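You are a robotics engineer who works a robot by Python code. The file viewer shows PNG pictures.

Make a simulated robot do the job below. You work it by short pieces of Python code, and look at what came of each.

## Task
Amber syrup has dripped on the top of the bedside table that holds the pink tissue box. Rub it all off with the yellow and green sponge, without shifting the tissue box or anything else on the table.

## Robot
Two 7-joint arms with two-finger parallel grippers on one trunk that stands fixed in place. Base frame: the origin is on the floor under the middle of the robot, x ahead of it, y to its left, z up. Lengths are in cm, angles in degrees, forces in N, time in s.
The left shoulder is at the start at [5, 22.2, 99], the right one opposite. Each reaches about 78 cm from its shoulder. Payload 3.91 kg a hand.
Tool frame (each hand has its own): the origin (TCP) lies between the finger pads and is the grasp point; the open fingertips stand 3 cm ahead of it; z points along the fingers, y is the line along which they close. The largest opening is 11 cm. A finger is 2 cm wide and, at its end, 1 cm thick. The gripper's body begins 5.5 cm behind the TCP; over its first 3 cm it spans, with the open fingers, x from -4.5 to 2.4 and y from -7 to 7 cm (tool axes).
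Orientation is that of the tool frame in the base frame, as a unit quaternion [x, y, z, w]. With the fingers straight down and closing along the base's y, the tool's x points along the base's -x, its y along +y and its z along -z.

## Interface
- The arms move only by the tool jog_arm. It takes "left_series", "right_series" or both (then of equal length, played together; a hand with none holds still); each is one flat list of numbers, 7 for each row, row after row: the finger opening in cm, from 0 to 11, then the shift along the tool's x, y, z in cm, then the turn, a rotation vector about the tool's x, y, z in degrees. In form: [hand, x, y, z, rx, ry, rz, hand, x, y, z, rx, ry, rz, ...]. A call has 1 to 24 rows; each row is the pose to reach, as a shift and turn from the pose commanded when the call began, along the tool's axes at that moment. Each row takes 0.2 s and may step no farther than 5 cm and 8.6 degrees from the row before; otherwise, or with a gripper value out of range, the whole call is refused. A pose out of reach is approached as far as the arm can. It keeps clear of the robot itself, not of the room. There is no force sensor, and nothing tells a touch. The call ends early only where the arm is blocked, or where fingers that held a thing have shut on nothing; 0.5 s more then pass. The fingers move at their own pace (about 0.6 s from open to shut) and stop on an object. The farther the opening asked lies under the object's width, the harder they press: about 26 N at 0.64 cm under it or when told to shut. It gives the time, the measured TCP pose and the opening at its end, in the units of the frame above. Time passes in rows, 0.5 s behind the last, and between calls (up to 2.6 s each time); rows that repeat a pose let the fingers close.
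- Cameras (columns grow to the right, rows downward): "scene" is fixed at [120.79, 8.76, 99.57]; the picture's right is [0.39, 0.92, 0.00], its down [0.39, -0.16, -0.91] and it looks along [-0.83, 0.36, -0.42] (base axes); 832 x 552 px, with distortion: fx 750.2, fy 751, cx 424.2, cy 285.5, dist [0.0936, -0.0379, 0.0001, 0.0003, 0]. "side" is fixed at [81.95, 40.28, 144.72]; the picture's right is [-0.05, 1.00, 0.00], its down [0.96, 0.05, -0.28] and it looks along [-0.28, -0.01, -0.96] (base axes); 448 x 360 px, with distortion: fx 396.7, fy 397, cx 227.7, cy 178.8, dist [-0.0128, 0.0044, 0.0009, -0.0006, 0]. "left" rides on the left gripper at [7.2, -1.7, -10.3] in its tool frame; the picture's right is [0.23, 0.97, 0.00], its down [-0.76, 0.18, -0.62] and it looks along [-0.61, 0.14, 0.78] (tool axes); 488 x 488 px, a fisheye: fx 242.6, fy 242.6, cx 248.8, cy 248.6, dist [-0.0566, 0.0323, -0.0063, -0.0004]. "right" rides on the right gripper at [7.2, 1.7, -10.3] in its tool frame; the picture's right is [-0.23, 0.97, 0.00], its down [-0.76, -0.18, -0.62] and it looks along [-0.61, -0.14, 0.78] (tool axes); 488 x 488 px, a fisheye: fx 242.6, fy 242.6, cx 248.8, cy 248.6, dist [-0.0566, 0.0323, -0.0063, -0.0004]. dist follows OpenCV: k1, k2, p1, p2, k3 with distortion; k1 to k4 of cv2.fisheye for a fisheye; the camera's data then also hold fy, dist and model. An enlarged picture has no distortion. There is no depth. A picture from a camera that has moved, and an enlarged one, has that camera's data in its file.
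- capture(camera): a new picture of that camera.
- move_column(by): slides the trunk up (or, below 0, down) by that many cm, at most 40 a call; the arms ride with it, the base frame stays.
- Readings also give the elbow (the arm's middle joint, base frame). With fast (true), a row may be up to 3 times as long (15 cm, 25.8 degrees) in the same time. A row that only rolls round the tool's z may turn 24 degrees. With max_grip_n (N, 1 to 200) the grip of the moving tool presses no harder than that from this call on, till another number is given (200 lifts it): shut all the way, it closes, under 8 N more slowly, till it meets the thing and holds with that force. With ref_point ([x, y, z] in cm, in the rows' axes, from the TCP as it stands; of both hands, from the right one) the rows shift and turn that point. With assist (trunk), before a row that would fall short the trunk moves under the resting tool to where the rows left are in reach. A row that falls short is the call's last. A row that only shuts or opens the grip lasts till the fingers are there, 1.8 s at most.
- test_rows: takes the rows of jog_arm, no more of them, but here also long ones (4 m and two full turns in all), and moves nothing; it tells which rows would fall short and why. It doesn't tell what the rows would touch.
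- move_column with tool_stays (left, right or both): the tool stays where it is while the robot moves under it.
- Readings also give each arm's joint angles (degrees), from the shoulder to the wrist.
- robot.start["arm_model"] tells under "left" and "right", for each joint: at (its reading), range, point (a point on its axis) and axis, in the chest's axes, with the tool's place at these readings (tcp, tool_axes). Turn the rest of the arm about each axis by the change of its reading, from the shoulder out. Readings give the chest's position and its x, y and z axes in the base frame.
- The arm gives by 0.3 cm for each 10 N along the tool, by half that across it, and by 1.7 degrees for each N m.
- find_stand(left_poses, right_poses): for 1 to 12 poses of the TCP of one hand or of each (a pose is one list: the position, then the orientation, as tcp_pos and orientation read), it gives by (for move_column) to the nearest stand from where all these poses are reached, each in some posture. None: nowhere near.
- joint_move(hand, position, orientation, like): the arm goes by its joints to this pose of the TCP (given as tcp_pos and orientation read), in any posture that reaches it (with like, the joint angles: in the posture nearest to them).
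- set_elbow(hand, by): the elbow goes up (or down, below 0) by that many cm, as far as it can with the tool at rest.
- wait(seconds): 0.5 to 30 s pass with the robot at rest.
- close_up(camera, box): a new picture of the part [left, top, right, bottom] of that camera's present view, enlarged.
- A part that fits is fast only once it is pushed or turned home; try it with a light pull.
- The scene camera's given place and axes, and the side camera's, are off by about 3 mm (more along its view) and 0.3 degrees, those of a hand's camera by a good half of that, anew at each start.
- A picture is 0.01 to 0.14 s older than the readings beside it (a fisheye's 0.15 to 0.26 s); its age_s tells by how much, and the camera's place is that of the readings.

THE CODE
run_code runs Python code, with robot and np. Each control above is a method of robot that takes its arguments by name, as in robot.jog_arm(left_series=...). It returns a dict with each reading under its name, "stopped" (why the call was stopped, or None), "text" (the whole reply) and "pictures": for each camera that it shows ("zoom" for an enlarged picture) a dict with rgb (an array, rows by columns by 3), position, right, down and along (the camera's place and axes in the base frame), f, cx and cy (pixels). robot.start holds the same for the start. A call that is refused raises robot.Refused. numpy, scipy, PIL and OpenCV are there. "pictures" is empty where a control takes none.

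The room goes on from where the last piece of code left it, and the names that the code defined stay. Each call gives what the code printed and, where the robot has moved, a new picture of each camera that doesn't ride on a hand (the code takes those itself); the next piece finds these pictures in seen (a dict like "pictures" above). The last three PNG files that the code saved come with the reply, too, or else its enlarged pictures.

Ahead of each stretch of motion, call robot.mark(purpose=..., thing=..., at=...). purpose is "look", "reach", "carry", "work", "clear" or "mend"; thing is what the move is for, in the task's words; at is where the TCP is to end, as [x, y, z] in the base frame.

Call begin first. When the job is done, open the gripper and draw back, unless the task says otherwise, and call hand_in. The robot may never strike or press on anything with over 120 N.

Request:
begin()

```text
The code runs in /workdir/runs/start0.
time_s: 0.0
left_tcp_pos: [35.09, 43.46, 74.35]
left_orientation: [0.0, 1.0, 0.0, -0.001]
left_finger_gap: 11.0
left_joint angles: [4.0, 80.0, -7.6, 109.1, 79.4, -90.0, 20.1]
left_elbow: [7.52, 51.71, 93.73]
right_tcp_pos: [39.69, 7.22, 79.08]
right_orientation: [0.0, 1.0, 0.0, 0.0]
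right_finger_gap: 11.03
right_joint angles: [82.7, 1.6, -83.4, 86.2, -97.7, 95.8, -96.2]
right_elbow: [34.79, -21.14, 95.48]
trunk travel left (down, up): [-23.2, 25.0]
chest position: [-0.04, 0.13, 99.13]
chest axes: [[1.0, 0.0, 0.0], [0.0, 1.0, 0.0], [0.0, 0.0, 1.0]]
at 0 s; pictures: scene, side
```

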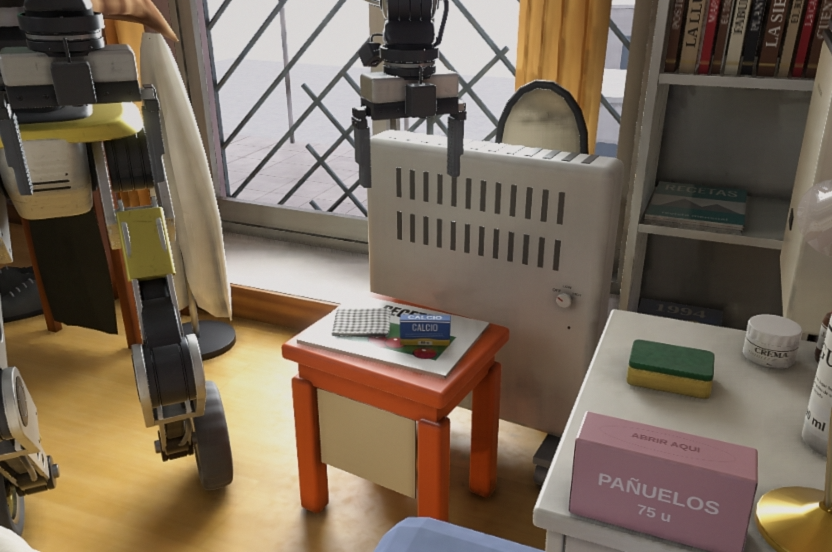

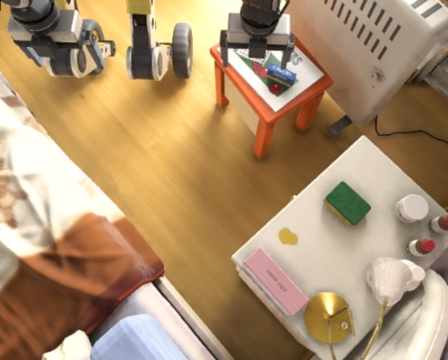

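```python
from PIL import Image
print(robot.start.keys())
print(robot.start['arm_model'])
for k,v in robot.start['pictures'].items():
    print(k,{a:b for a,b in v.items() if a!='rgb'})
z1=robot.close_up(camera='side',box=[220,130,448,360])
z2=robot.close_up(camera='scene',box=[520,280,832,552])
print(z1['text']);print({a:b for a,b in z1['pictures']['zoom'].items() if a!='rgb'})
```

```text
dict_keys(['stopped', 'text', 'time_s', 'left_tcp_pos', 'left_orientation', 'left_finger_gap', 'left_joint angles', 'left_elbow', 'right_tcp_pos', 'right_orientation', 'right_finger_gap', 'right_joint angles', 'right_elbow', 'trunk travel left (down, up)', 'chest position', 'chest axes', 'pictures', 'arm_model'])
{'left': {'at': [4.0, 80.0, -7.58, 109.07, 79.43, -89.96, 20.1], 'range': [[-66.0, 170.0], [-23.0, 147.0], [-147.0, 147.0], [2.0, 144.0], [-164.0, 164.0], [-115.0, 115.0], [-172.0, 172.0]], 'point': [[5.0, 15.78, 0.0], [5.0, 22.22, 0.0], [5.11, 31.02, -1.55], [7.36, 51.49, -5.27], [16.69, 50.17, -5.65], [35.08, 43.44, -5.66], [35.08, 43.44, -11.16]], 'axis': [[0.0, -1.0, 0.0], [0.9976, 0.0, 0.0697], [-0.0121, -0.9848, 0.1732], [-0.0635, -0.1721, -0.983], [-0.9392, 0.3435, 0.0005], [-0.3435, -0.9392, 0.0], [-0.0001, 0.0, 1.0]], 'slides': [False, False, False, False, False, False, False], 'tcp': [35.08, 43.44, -24.66], 'tool_axes': [[-1.0, -0.0003, -0.0001], [-0.0003, 1.0, 0.0], [0.0001, 0.0, -1.0]]}, 'right': {'at': [82.7, 1.64, -83.4, 86.19, -97.74, 95.85, -96.23], 'range': [[-66.0, 170.0], [-23.0, 147.0], [-147.0, 147.0], [2.0, 144.0], [-164.0, 164.0], [-115.0, 115.0], [-172.0, 172.0]], 'point': [[5.0, -15.78, 0.0], [5.0, -22.22, 0.0], [13.85, -22.48, -1.13], [34.59, -21.09, -3.56], [37.57, -12.17, -2.89], [39.69, 7.2, -0.9], [39.69, 7.2, -6.4]], 'axis': [[0.0, -1.0, 0.0],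 [-0.1271, 0.0, -0.9919], [0.9915, -0.0286, -0.127], [0.123, -0.1149, 0.9857], [0.1086, 0.9889, 0.1018], [-0.994, 0.1092, 0.0001], [-0.0001, -0.0001, -1.0]], 'slides': [False, False, False, False, False, False, False], 'tcp': [39.69, 7.2, -19.9], 'tool_axes': [[-1.0, 0.0007, 0.0001], [0.0007, 1.0, -0.0001], [-0.0001, -0.0001, -1.0]]}}
scene {'position': array([120.79,   8.76,  99.57]), 'right': array([0.3924, 0.9198, 0.    ]), 'down': array([ 0.3858, -0.1646, -0.9078]), 'along': array([-0.8349,  0.3562, -0.4195]), 'f': 750.2, 'cx': 424.2, 'cy': 285.5, 'fy': 751.0, 'dist': array([ 0.0936, -0.0379,  0.0001,  0.0003,  0.    ]), 'model': 'radial', 'age_s': 0.045}
right {'position': array([32.3 ,  8.92, 89.45]), 'right': array([2.277e-01, 9.737e-01, 3.000e-04]), 'down': array([ 0.7613, -0.1781,  0.6235]), 'along': array([ 0.6072, -0.1418, -0.7818]), 'f': 242.6, 'cx': 248.8, 'cy': 248.6, 'fy': 242.6, 'dist': array([-0.0566,  0.0323, -0.0063, -0.0004]), 'model': 'fisheye', 'age_s': 0.239}
left {'position': array([27.82, 41.71, 84.69]), 'right': array([-2.275e-01,  9.738e-01,  4.000e-04]), 'down': array([0.7616, 0.1776, 0.6233]), 'along': array([ 0.6068,  0.142 , -0.782 ]), 'f': 242.6, 'cx': 248.8, 'cy': 248.6, 'fy': 242.6, 'dist': array([-0.0566,  0.0323, -0.0063, -0.0004]), 'model': 'fisheye', 'age_s': 0.22}
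side {'position': array([ 81.95,  40.28, 144.72]), 'right': array([-0.0491,  0.9988,  0.    ]), 'down': array([ 0.9585,  0.0471, -0.2813]), 'along': array([-0.281 , -0.0138, -0.9596]), 'f': 396.7, 'cx': 227.7, 'cy': 178.8, 'fy': 397.0, 'dist': array([-0.0128,  0.0044,  0.0009, -0.0006,  0.    ]), 'model': 'radial', 'age_s': 0.042}
1.55 times; it has an f, cx and cy of its own
{'position': array([ 81.95,  40.28, 144.72]), 'right': array([-0.0491,  0.9988,  0.    ]), 'down': array([ 0.9585,  0.0471, -0.2813]), 'along': array([-0.281 , -0.0138, -0.9596]), 'f': 615.6, 'cx': 92.8, 'cy': 76.1, 'age_s': 0.042}
at 0 s; pictures: 002_zoom.png, 003_zoom.png
```

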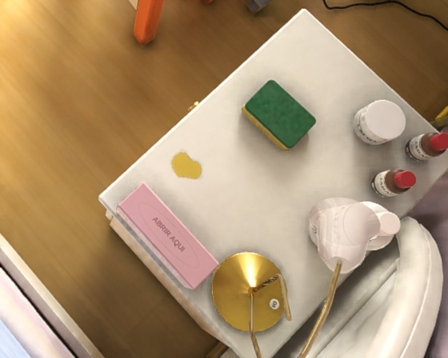

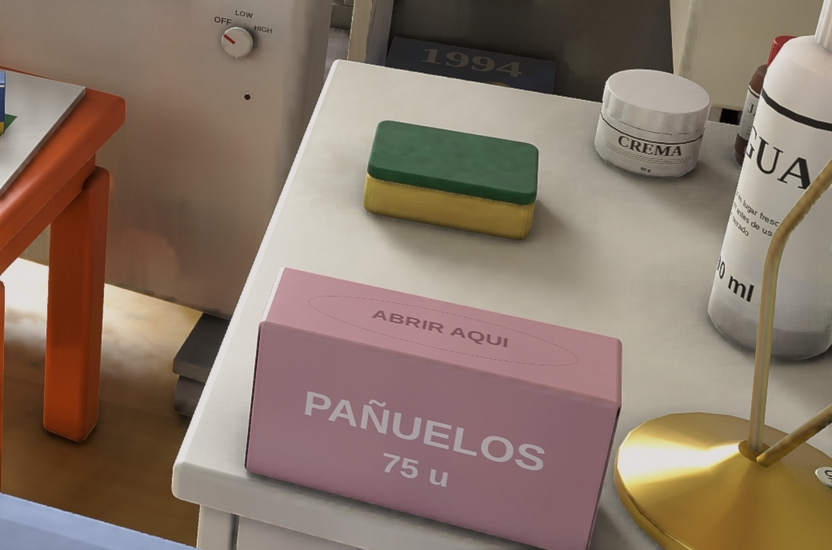

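```python
import cv2
def sv(p,name,s=1):
    im=Image.fromarray(p['rgb']); 
    if s!=1: im=im.resize((int(im.width*s),int(im.height*s)),Image.BICUBIC)
    im.save(name)
zs=robot.close_up(camera='side',box=[305,165,395,237])['pictures']['zoom']
zs2=robot.close_up(camera='side',box=[224,210,344,320])['pictures']['zoom']
L0=robot.capture(camera='left')['pictures']['left']
sv(zs,'a.png',2);sv(zs2,'b.png',2);sv(L0,'c.png',2)
print(zs['rgb'].shape,zs2['rgb'].shape)
```

```text
(358, 448, 3) (358, 448, 3)
at 0 s; pictures: a.png, b.png, c.png
```

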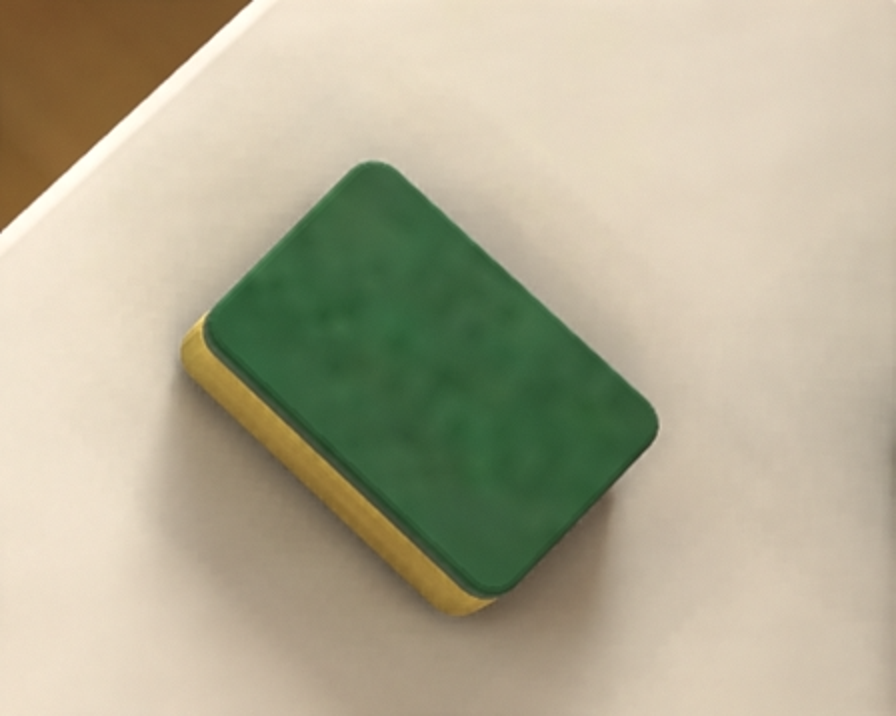

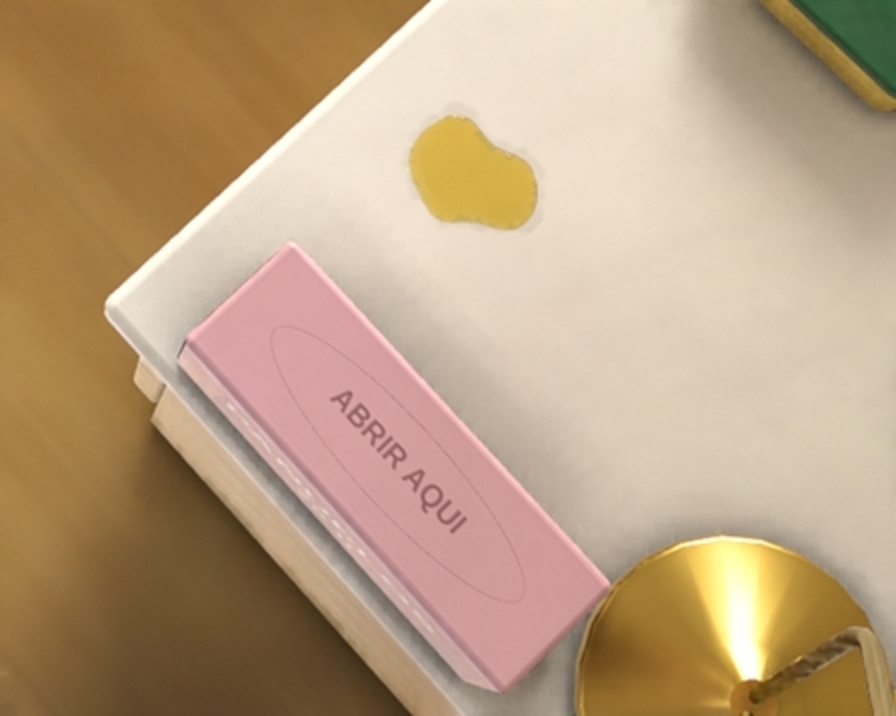

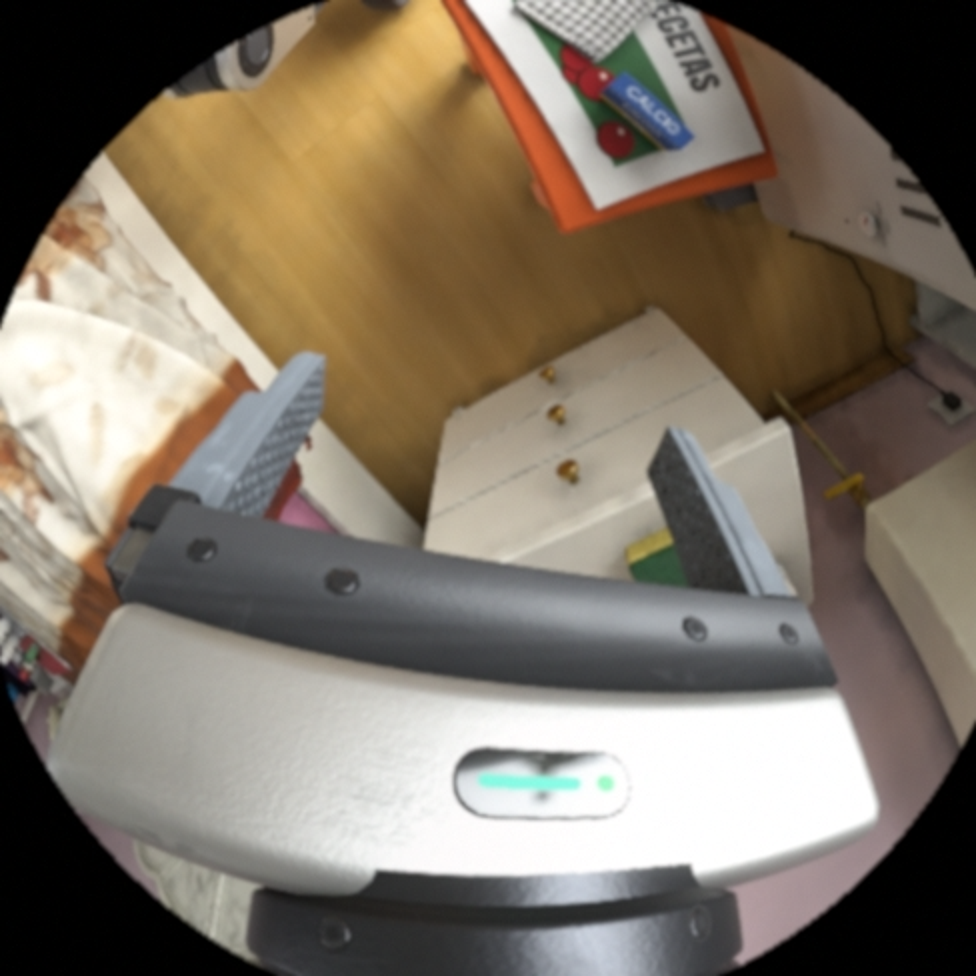

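```python
np.set_printoptions(precision=2,suppress=True)
def ray(p,u,v):
    f=p['f'];fy=p.get('fy',f)
    K=np.array([[f,0,p['cx']],[0,fy,p['cy']],[0,0,1.]])
    pt=np.array([[[u,v]]],float)
    if p.get('model')=='fisheye': x,y=cv2.fisheye.undistortPoints(pt,K,np.array(p['dist']))[0,0]
    elif p.get('dist') is not None: x,y=cv2.undistortPoints(pt,K,np.array(p['dist']))[0,0]
    else: x,y=(u-p['cx'])/f,(v-p['cy'])/fy
    d=p['right']*x+p['down']*y+p['along']
    return np.array(p['position'],float),d/np.linalg.norm(d)
def tri(*rs):
    A=np.zeros((3,3));b=np.zeros(3)
    for o,d in rs:
        M=np.eye(3)-np.outer(d,d);A+=M;b+=M@o
    X=np.linalg.solve(A,b)
    return X,[round(float(np.linalg.norm(np.cross(X-o,d))),2) for o,d in rs]
def onz(p,u,v,z):
    o,d=ray(p,u,v);return o+d*(z-o[2])/d[2]
def proj(p,X):
    X=np.atleast_2d(np.array(X,float))-p['position']
    c=np.stack([X@p['right'],X@p['down'],X@p['along']],1)
    f=p['f'];fy=p.get('fy',f)
    K=np.array([[f,0,p['cx']],[0,fy,p['cy']],[0,0,1.]])
    if p.get('model')=='fisheye': return cv2.fisheye.projectPoints(c[None],np.zeros(3),np.zeros(3),K,np.array(p['dist']))[0][0]
    d=p.get('dist'); d=np.zeros(5) if d is None else np.array(d)
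    return cv2.projectPoints(c,np.zeros(3),np.zeros(3),K,d)[0][:,0]
Z1=z1['pictures']['zoom'];Z2=z2['pictures']['zoom']
print('sponge')
for a,b in [((372,148),(378,119)),((672,424),(541,142)),((497,606),(536,197)),((196,327),(366,168))]:
    print(tri(ray(zs,a[0]/2,a[1]/2),ray(Z2,*b)))
print('table')
for a,b in [((303,9),(335,60)),((100,198),(174,465))]:
    print(tri(ray(Z1,*a),ray(Z2,*b)))
print('box')
for a,b in [((290,241),(285,268)),((612,585),(622,340)),((503,692),(619,404)),((187,340),(263,321)),((179,359),(246,470))]:
    print(tri(ray(zs2,a[0]/2,a[1]/2),ray(Z2,*b)))
zc=robot.close_up(camera='scene',box=[600,320,740,413])['pictures']['zoom']
zd=robot.close_up(camera='scene',box=[600,130,832,552])['pictures']['zoom']
ze=robot.close_up(camera='side',box=[290,180,448,360])['pictures']['zoom']
sv(zc,'a.png');sv(zd,'b.png');sv(ze,'c.png',2)
```

```text
sponge
(array([53.93, 66.38, 53.28]), [0.21, 0.21])
(array([60.53, 73.2 , 53.57]), [0.15, 0.15])
(array([64.98, 68.94, 53.27]), [0.21, 0.21])
(array([58.6, 62. , 53.3]), [0.23, 0.23])
table
(array([40.85, 72.97, 50.06]), [0.17, 0.17])
(array([73.21, 40.7 , 50.14]), [0.32, 0.32])
box
(array([71.65, 46.68, 58.6 ]), [0.05, 0.05])
(array([81.97, 57.19, 58.51]), [0.14, 0.14])
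(array([85.35, 53.68, 58.68]), [0.17, 0.17])
(array([75.  , 43.33, 58.8 ]), [0.13, 0.13])
(array([74.97, 43.33, 50.39]), [0.19, 0.19])
at 0 s; pictures: a.png, b.png, c.png
```

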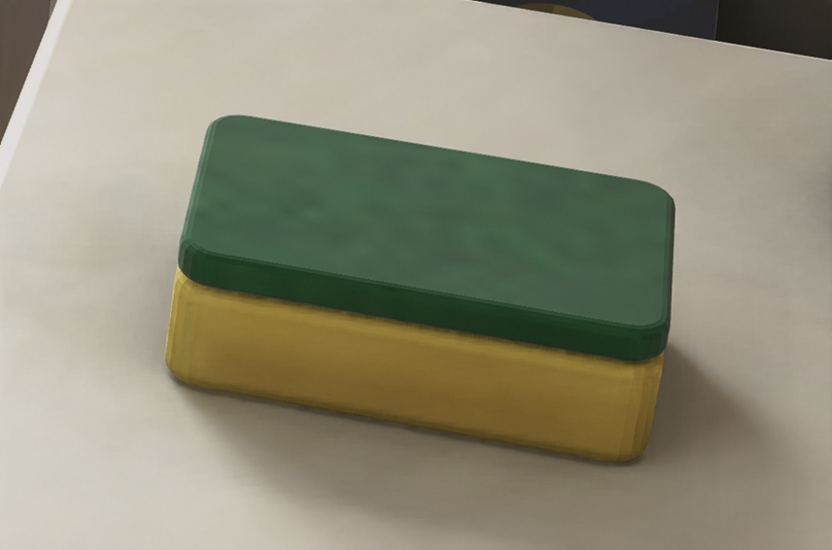

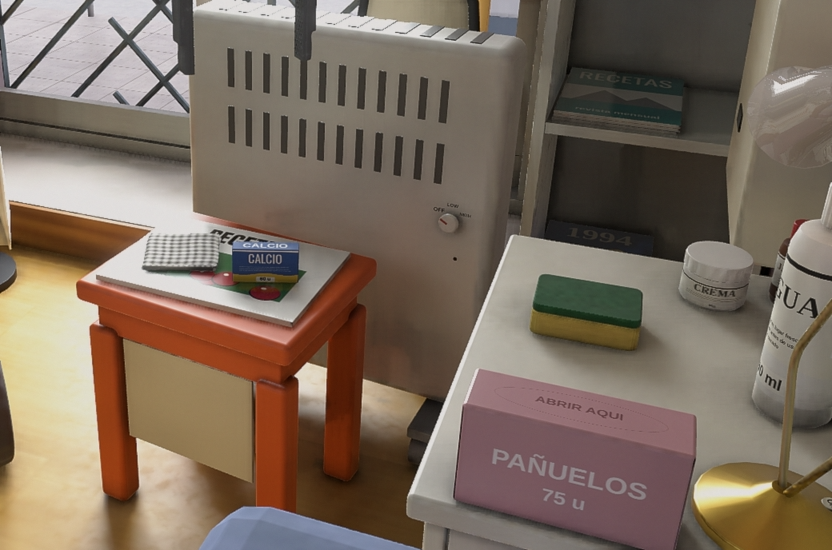

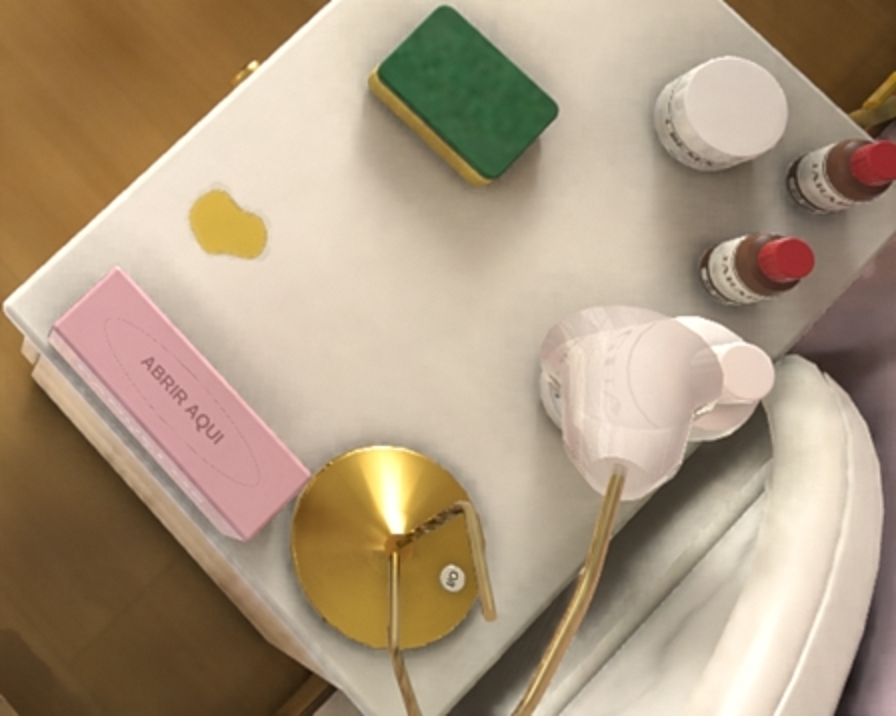

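```python
ZT=50.15
U=np.array([1,1,0])/2**.5;W=np.array([-1,1,0])/2**.5
def uw(X): X=np.array(X); return np.array([X@U,X@W,X[2]])
def xyz(u,w,z): return U*u+W*w+np.array([0,0,z])
hsv=cv2.cvtColor(zs2['rgb'],cv2.COLOR_RGB2HSV)
m=(hsv[...,1]>90);m[:50]=0;m[125:]=0;m[:,:195]=0;m[:,285:]=0
ys,xs=np.nonzero(m)
P=np.array([uw(onz(zs2,x,y,ZT)) for x,y in zip(xs,ys)])
print('syrup',P.mean(0),P.min(0),P.max(0),xyz(*P.mean(0)))
for n,X in [('tab',[40.85,72.97,50]),('tab',[73.2,40.7,50]),('box',[71.65,46.68,58.6]),('box',[81.97,57.19,58.5]),('sp',[53.93, 66.38, 53.28]),('sp',[60.53, 73.2 , 53.57]),('sp',[64.98, 68.94, 53.27]),('sp',[58.6, 62. , 53.3])]: print(n,uw(X))
print('lamp base', uw(onz(ze,388/2,548/2,ZT+.5)), uw(onz(ze,388/2,446/2,ZT+.5)))
X,e=tri(ray(ze,630/2,390/2),ray(zd,805,115));print('shade',X,uw(X),e)
X,e=tri(ray(ze,735/2,108/2),ray(zd,719,255));print('crema',X,uw(X),e)
print('bottle',uw(onz(Z2,775,320,ZT)))
# sponge heights
for a,b in [((185,250),(175,384)),((655,329),(635,464)),((420,291),(410,427))]:
    B=onz(zc,*b,ZT);o,d=ray(zc,*a)
    t=((B-o)@W)/(d@W);print(B,o+d*t)
# ortho map
def ortho(p,z=ZT,u0=74,u1=120,w0=-28,w1=28,s=16):
    us=np.arange(u0,u1,1/s);ws=np.arange(w0,w1,1/s)
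    ww,uu=np.meshgrid(ws,us)
    X=uu.reshape(-1,1)*U+ww.reshape(-1,1)*W+np.array([0,0,z])
    q=proj(p,X).reshape(len(us),len(ws),2).astype(np.float32)
    return cv2.remap(p['rgb'],q[...,0],q[...,1],cv2.INTER_CUBIC)
Image.fromarray(ortho(Z1)).save('a.png')
```

```text
syrup [86.17 -9.97 50.15] [ 83.82 -11.98  50.15] [88.64 -8.1  50.15] [67.98 53.88 50.15]
tab [80.48 22.71 50.  ]
tab [ 80.54 -22.98  50.  ]
box [ 83.67 -17.66  58.6 ]
box [ 98.4  -17.52  58.5 ]
sp [85.07  8.8  53.28]
sp [94.56  8.96 53.57]
sp [94.7   2.8  53.27]
sp [85.28  2.4  53.3 ]
lamp base [105.26 -16.06  50.65] [101.42 -12.04  50.65]
shade [77.74 66.58 77.28] [102.05  -7.89  77.28] [0.33, 0.33]
crema [60.17 82.58 54.94] [100.94  15.84  54.94] [0.25, 0.25]
bottle [107.17  -0.07  50.15]
[58.54 62.21 50.15] [58.43 62.1  53.3 ]
[64.58 68.82 50.15] [64.51 68.75 53.27]
[61.73 65.58 50.15] [61.58 65.43 53.29]
at 0 s; pictures: a.png
```

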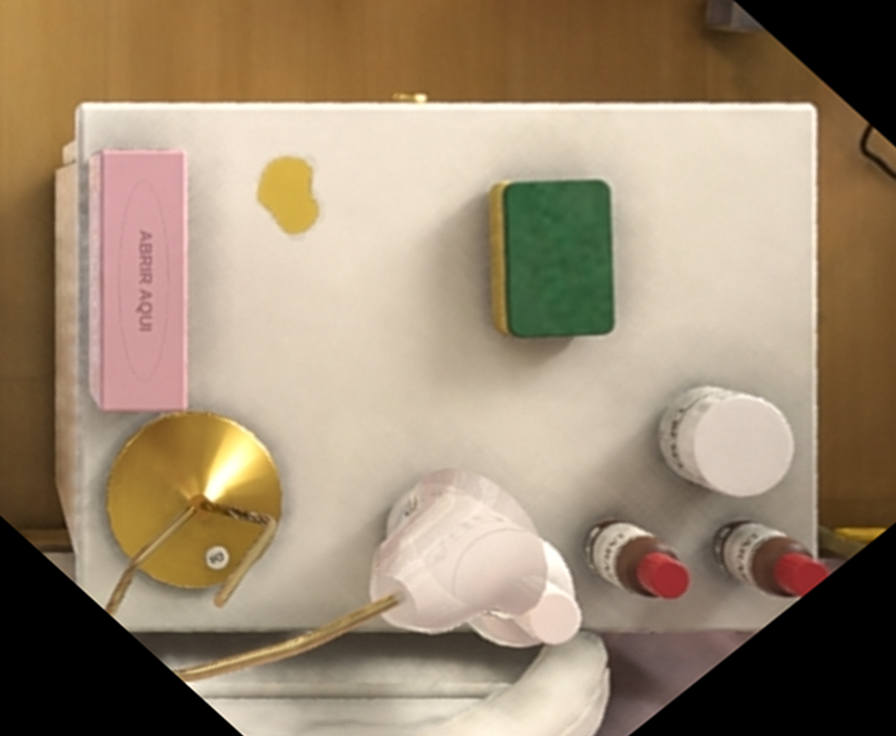

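```python
from scipy.spatial.transform import Rotation as R, Slerp
def ori(tilt,yaw,flip=False):
    # yaw: heading in base frame
    r=R.from_euler('z',yaw,degrees=True)*R.from_euler('y',-tilt,degrees=True)*R.from_quat([0,1,0,0])
    if flip: r=r*R.from_euler('z',180,degrees=True)
    return r
print(ori(45,45).as_matrix())
for flip in (False,True):
  for tilt in (30,35,40,45,50,55,60):
    poses=[list(xyz(88.3,5.75,53.6))+list(ori(tilt,46.7,flip).as_quat()),
           list(xyz(88.3,5.75,58))+list(ori(tilt,46.7,flip).as_quat()),
           list(xyz(88,-10,53.3))+list(ori(tilt,32,flip).as_quat()),
           list(xyz(82,-9,53.3))+list(ori(tilt,32,flip).as_quat())]
    r=robot.find_stand(left_poses=[[float(x) for x in p] for p in poses])
    print(flip,tilt,r['text'])
S=robot.start['pictures']
sv(S['side'],'a.png',2.5);sv(S['right'],'b.png',2);sv(S['scene'],'c.png',1.5)
```

```text
[[-0.5  -0.71  0.5 ]
 [-0.5   0.71  0.5 ]
 [-0.71 -0.   -0.71]]
False 30 by: None
False 35 by: None
False 40 by: None
False 45 by: None
False 50 by: None
False 55 by: None
False 60 by: None
True 30 by: None
True 35 by: None
True 40 by: None
True 45 by: None
True 50 by: None
True 55 by: None
True 60 by: None
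at 0 s; pictures: scene, side, a.png, b.png, c.png
```

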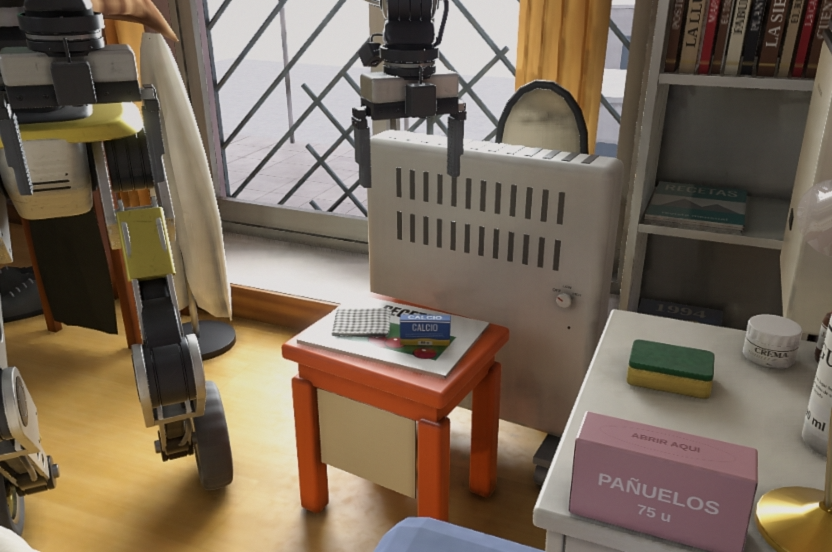

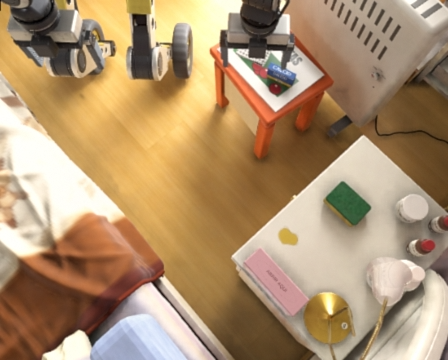

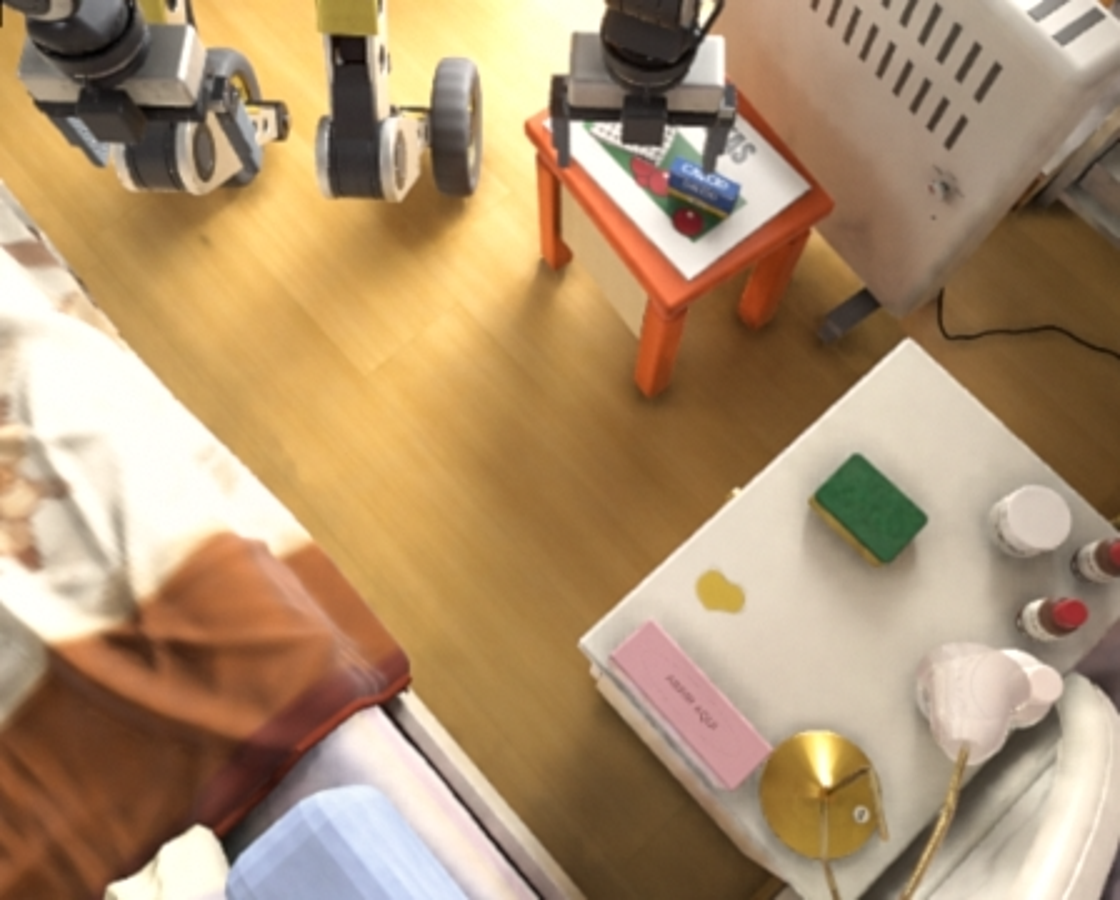

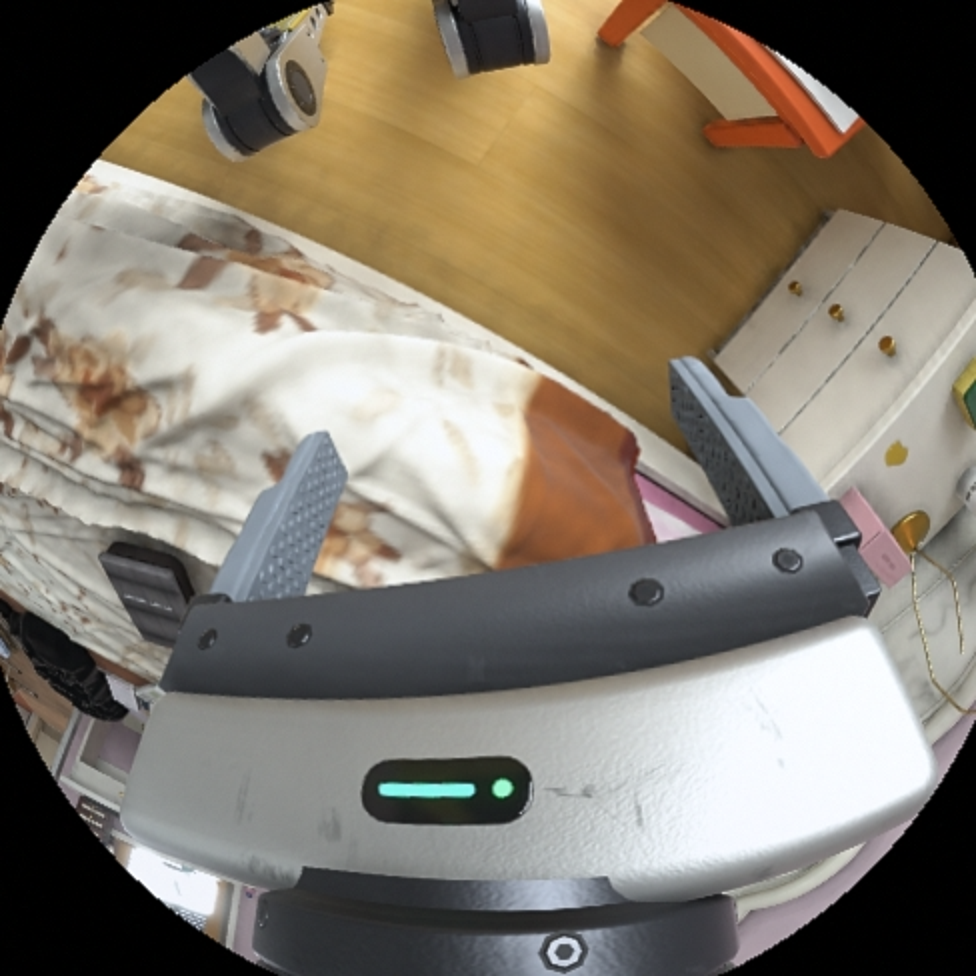

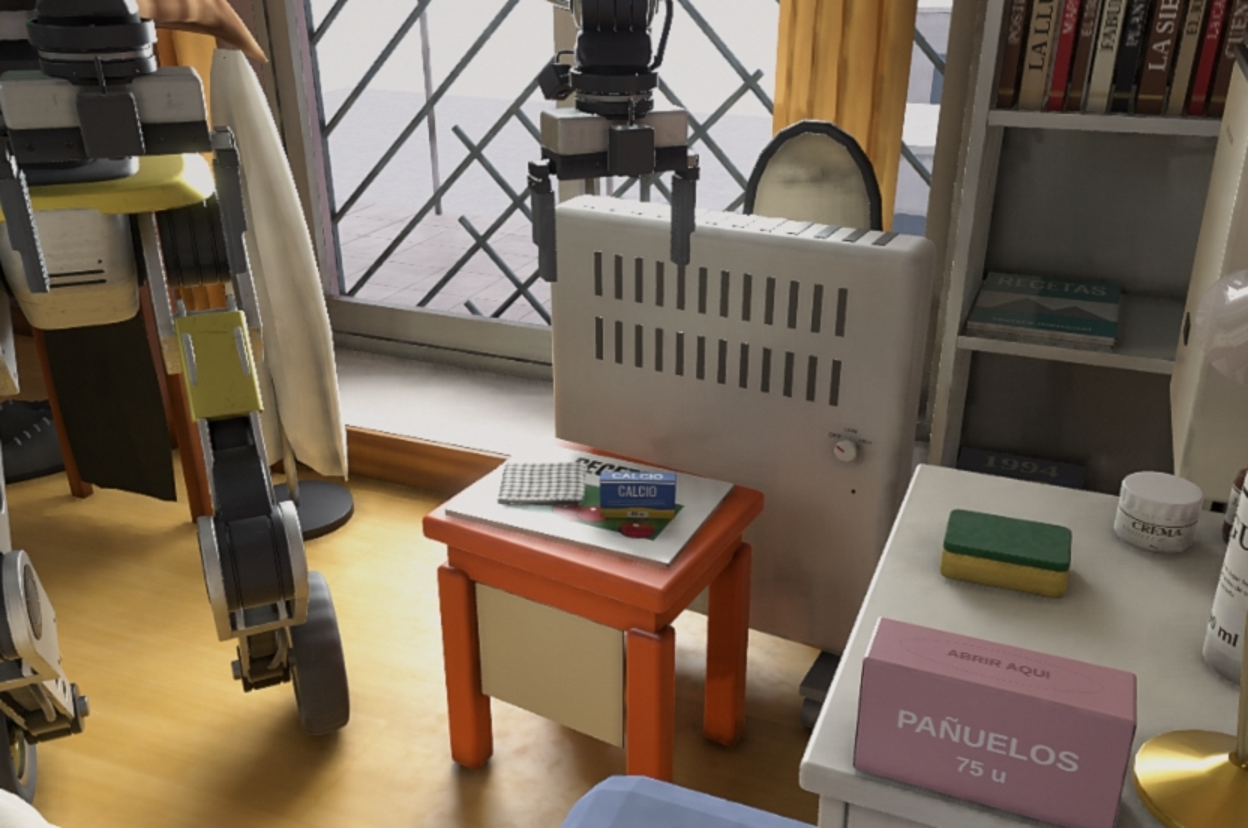

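```python
from scipy.optimize import least_squares
AM=robot.start['arm_model']
def fk(q,hand='left',pts=False):
    m=AM[hand];Rm=np.eye(3);t=np.zeros(3);PP=[]
    for i in range(7):
        a=np.array(m['axis'][i]);a=a/np.linalg.norm(a);p=np.array(m['point'][i])
        PP.append(Rm@p+t)
        Ri=R.from_rotvec(a*np.radians(q[i]-m['at'][i])).as_matrix()
        t=Rm@(p-Ri@p)+t;Rm=Rm@Ri
    X=Rm@np.array(m['tcp'])+t;Ro=Rm@np.array(m['tool_axes']).T
    return (X,Ro,np.array(PP)) if pts else (X,Ro)
q0=np.array(AM['left']['at'])
for e in (2,10,15,20,25,30,40,50):
    q=q0.copy();q[3]=e;X,Ro,PP=fk(q,pts=True);print(e,np.linalg.norm(PP[5]-PP[1]))
def wd(p,r,dz=-23.2):
    wr=np.array(p)-19*r.as_matrix()[:,2];return np.linalg.norm(wr-np.array([4.96,22.35,99.13+dz]))
import time
for tilt in (45,50,55,60,65,70,75):
    out=[]
    for p,y in [(xyz(88.3,5.75,53.4),46.7),(xyz(86.5,5.75,53.4),46.7),(xyz(88,-10,53.3),32),(xyz(85,-10,53.3),32)]:
        r=robot.find_stand(left_poses=[[float(x) for x in list(p)+list(ori(tilt,y).as_quat())]])
        out.append((round(wd(p,ori(tilt,y)),1),r['by']))
    print(tilt,out)
```

```text
2 58.626533989814526
10 58.691279432626736
15 58.58654380518221
20 58.37031583322254
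25 58.043007459312435
30 57.60524225842168
40 56.40188638790443
50 54.76941492707301
45 [(np.float64(56.7), None), (np.float64(55.0), -20.0), (np.float64(59.6), None), (np.float64(56.8), None)]
50 [(np.float64(55.8), None), (np.float64(54.1), -20.0), (np.float64(58.7), None), (np.float64(55.9), None)]
55 [(np.float64(55.1), None), (np.float64(53.4), -20.0), (np.float64(57.9), None), (np.float64(55.2), None)]
60 [(np.float64(54.6), -20.0), (np.float64(52.9), -20.0), (np.float64(57.4), None), (np.float64(54.6), -20.0)]
65 [(np.float64(54.2), -20.0), (np.float64(52.5), -20.0), (np.float64(57.0), None), (np.float64(54.3), -20.0)]
70 [(np.float64(54.1), -20.0), (np.float64(52.4), -20.0), (np.float64(56.8), None), (np.float64(54.1), -20.0)]
75 [(np.float64(54.1), -20.0), (np.float64(52.4), -20.0), (np.float64(56.8), None), (np.float64(54.1), -20.0)]
at 0 s; pictures: scene, side
```

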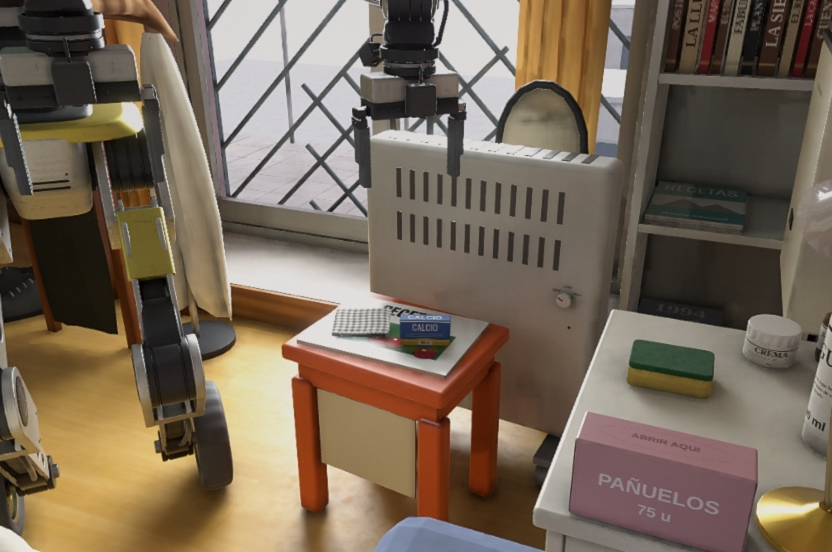

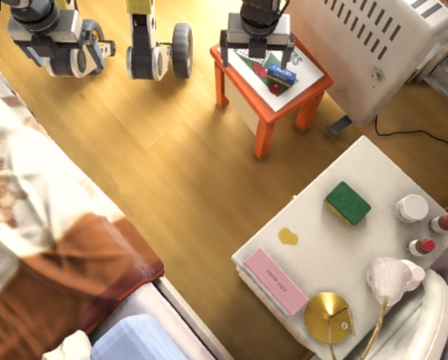

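```python
X,e=tri(ray(S['scene'],563,300),ray(S['side'],375,74));print('heater knob',X,uw(X),e)
wh=uw(X)[1]+1.5
for a in [(372,137),(608,166)]:
    o,d=ray(S['scene'],*a);t=(wh-o@W)/(d@W);print('heater top',o+d*t,uw(o+d*t))
X,e=tri(ray(S['scene'],438,392),ray(S['side'],269,121));print('stool',X,uw(X),e)
X,e=tri(ray(S['right'],637/2,440/2),ray(S['side'],163,266));print('bed',X,uw(X),e)
X,e=tri(ray(S['right'],520/2,440/2),ray(S['side'],90,214));print('bed',X,uw(X),e)
def mkrows(p0,r0,poses):
    rows=[]
    for g,p,r in poses:
        rows+= [float(g)]+[float(x) for x in r0.inv().apply(np.array(p)-p0)]+[float(x) for x in (r0.inv()*r).as_rotvec(degrees=True)]
    return rows
cp=np.array(robot.start['left_tcp_pos']);cr=R.from_quat(robot.start['left_orientation'])
DZ=np.array([0,0,23.0])
for tilt in (45,50,55):
    ps=[(9.5,xyz(84,5.6,59)+DZ,ori(tilt,46.7)),(9.5,xyz(88,5.7,53.5)+DZ,ori(tilt,46.7)),(6,xyz(87,5.7,56)+DZ,ori(tilt,46.7))]+[(6,xyz(u,-10,53.2)+DZ,ori(tilt,32)) for u in (82,84,85,86,87,88)]
    r=robot.test_rows(left_series=mkrows(cp,cr,ps));print(tilt,[round(wd(p-DZ,o,-23),1) for g,p,o in ps],r['text'])
```

```text
heater knob [15.58 81.68 38.66] [68.77 46.74 38.66] [0.08, 0.08]
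heater top [-13.09  55.12  65.22] [29.72 48.24 65.22]
heater top [18.19 86.41 64.17] [73.97 48.24 64.17]
stool [31.23 49.78 35.86] [57.28 13.12 35.86] [0.46, 0.46]
bed [74.7  21.23 27.03] [ 67.83 -37.81  27.03] [0.13, 0.13]
bed [62.79  3.67 40.79] [ 46.99 -41.8   40.79] [1.03, 1.03]
45 [np.float64(51.9), np.float64(56.5), np.float64(55.1), np.float64(54.1), np.float64(55.9), np.float64(56.8), np.float64(57.7), np.float64(58.7), np.float64(59.6)] left hand would fall short: row 9 (row 9: the arm is stretched; short by 0.9 cm and 0.0 degrees; the last pose is in reach with the trunk moved by -10.0 cm; with assist the robot looks for a place from which the rows are in reach)
50 [np.float64(50.9), np.float64(55.6), np.float64(54.2), np.float64(53.2), np.float64(55.0), np.float64(55.9), np.float64(56.9), np.float64(57.8), np.float64(58.7)] every row is in reach
55 [np.float64(50.0), np.float64(54.9), np.float64(53.4), np.float64(52.5), np.float64(54.3), np.float64(55.2), np.float64(56.1), np.float64(57.1), np.float64(58.0)] every row is in reach
at 0 s; pictures: scene, side
```

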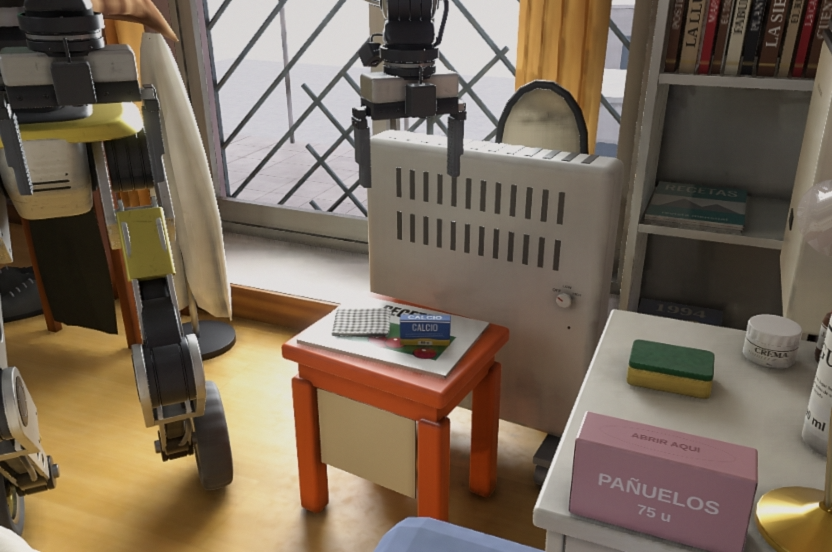

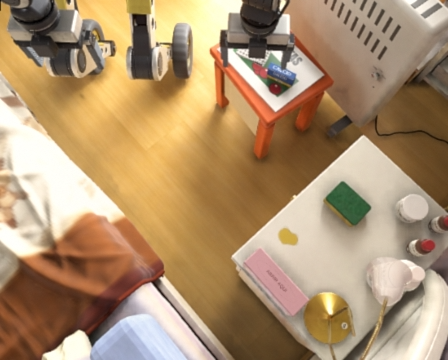

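```python
TILT=52;YG=46.4
cmd={'p':cp.copy(),'r':cr,'g':11.}
def show(r):
    print('stopped',r['stopped'],'t',r['time_s'],'tcp',r['left_tcp_pos'],'uw',uw(r['left_tcp_pos']),'gap',r['left_finger_gap'])
    print(' err',uw(np.array(r['left_tcp_pos'])-cmd['p']),(cmd['r'].inv()*R.from_quat(r['left_orientation'])).as_rotvec(degrees=True),'q',r['left_joint angles'],'elbow',r['left_elbow'],'chest',r['chest position'],r['trunk travel left (down, up)'])
def play(poses,test=False,**kw):
    rows=mkrows(cmd['p'],cmd['r'],poses)
    if test: return robot.test_rows(left_series=rows)['text']
    r=robot.jog_arm(left_series=rows,**kw)
    cmd['g'],cmd['p'],cmd['r']=poses[-1][0],np.array(poses[-1][1],float),poses[-1][2]
    show(r);return r
def ease(t): return 0.5*t+0.5*(3*t*t-2*t**3)
def seg(a,b,n,e=ease):
    sl=Slerp([0,1],R.concatenate([a[2],b[2]]))
    return [(a[0]+(b[0]-a[0])*e(i/n),np.array(a[1])+(np.array(b[1])-a[1])*e(i/n),sl(min(1,e(i/n)))) for i in range(1,n+1)]
def cur(): return (cmd['g'],cmd['p'].copy(),cmd['r'])
RG=ori(TILT,YG)
G=xyz(88.0,5.7,53.55)
PRE=G-7*RG.as_matrix()[:,2]
ps=seg(cur(),(9.5,PRE+DZ,RG),12)
print(PRE,play(ps,test=True))
robot.mark(purpose='reach',thing='yellow and green sponge',at=[float(x) for x in G])
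r=play(ps)
```

```text
[54.39 62.26 57.86] every row is in reach
stopped None t 2.9 tcp [54.41, 62.25, 80.93] uw [82.49  5.54 80.93] gap 9.49
 err [ 0.01 -0.02  0.07] [0.   0.09 0.17] q [35.7, 57.6, -15.9, 74.0, 22.7, -64.6, 44.7] elbow [16.1, 47.09, 86.64] chest [-0.05, 0.13, 99.13] [-23.2, 25.0]
at 3 s; pictures: scene, side
```

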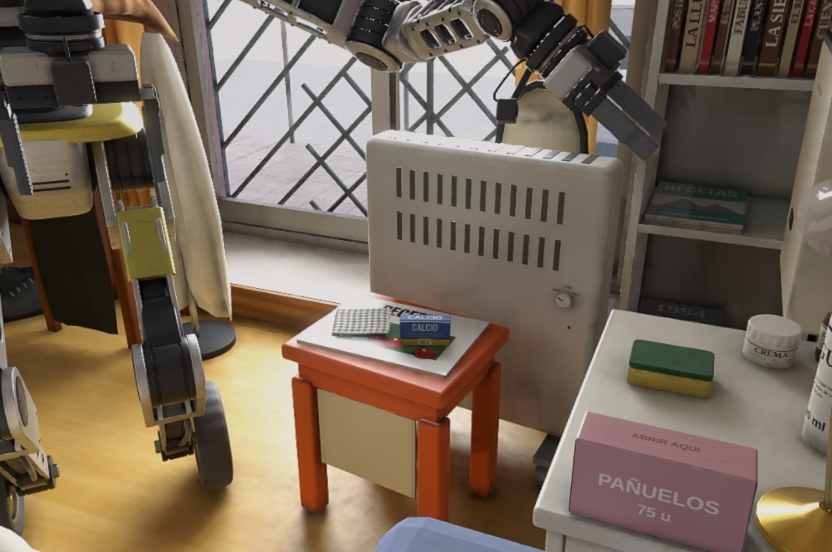

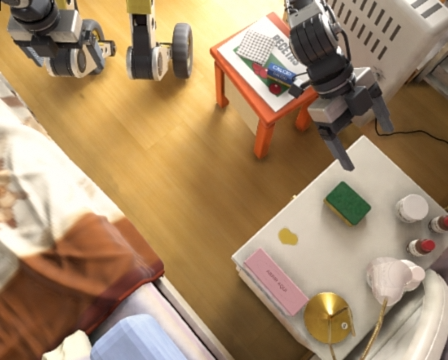

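```python
L1=robot.capture(camera='left')['pictures']['left']
h1=robot.close_up(camera='scene',box=[440,0,700,172])['pictures']['zoom']
def tp(r):
    return np.array(r['left_tcp_pos']),R.from_quat(r['left_orientation'])
def overlay(p,pts,name,s=1):
    im=cv2.resize(p['rgb'],None,fx=s,fy=s,interpolation=cv2.INTER_CUBIC)
    for q in proj(p,pts): cv2.circle(im,(int(round((q[0]+.5)*s-.5)),int(round((q[1]+.5)*s-.5))),2,(255,0,0),-1)
    Image.fromarray(im).save(name)
def handpts(r):
    p,o=tp(r);g=r['left_finger_gap']/2
    return p+o.apply([[sx,sy*g,3] for sx in (-1,1) for sy in (-1,1)]+[[0,g,0],[0,-g,0]])
p,o=tp(r)
overlay(h1,np.vstack([handpts(r),p+o.apply([7.2,-1.7,-10.3])]),'a.png')
SP=np.array([[53.93, 66.38, 53.3],[60.45, 73.25 , 53.3],[64.98, 68.94, 53.3],[58.6, 62. , 53.3]])
overlay(L1,np.vstack([handpts(r),SP,[[40.85,72.97,50.15],[73.2,40.7,50.15],[71.65,46.68,58.6],[71.65,46.68,50.15],[67.98,53.88,50.15]]]),'b.png',2)
c=proj(L1,[xyz(90,-6,51)])[0];print(c)
l1=robot.close_up(camera='left',box=[int(c[0]-115),max(0,int(c[1]-115)),int(c[0]+115),max(0,int(c[1]-115))+230])['pictures']['zoom']
overlay(l1,np.vstack([SP,[[40.85,72.97,50.15],[73.2,40.7,50.15],[71.65,46.68,58.6],[71.65,46.68,50.15],[67.98,53.88,50.15]]]),'c.png',2)
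```

```text
[194.58   5.51]
at 3 s; pictures: a.png, b.png, c.png
```

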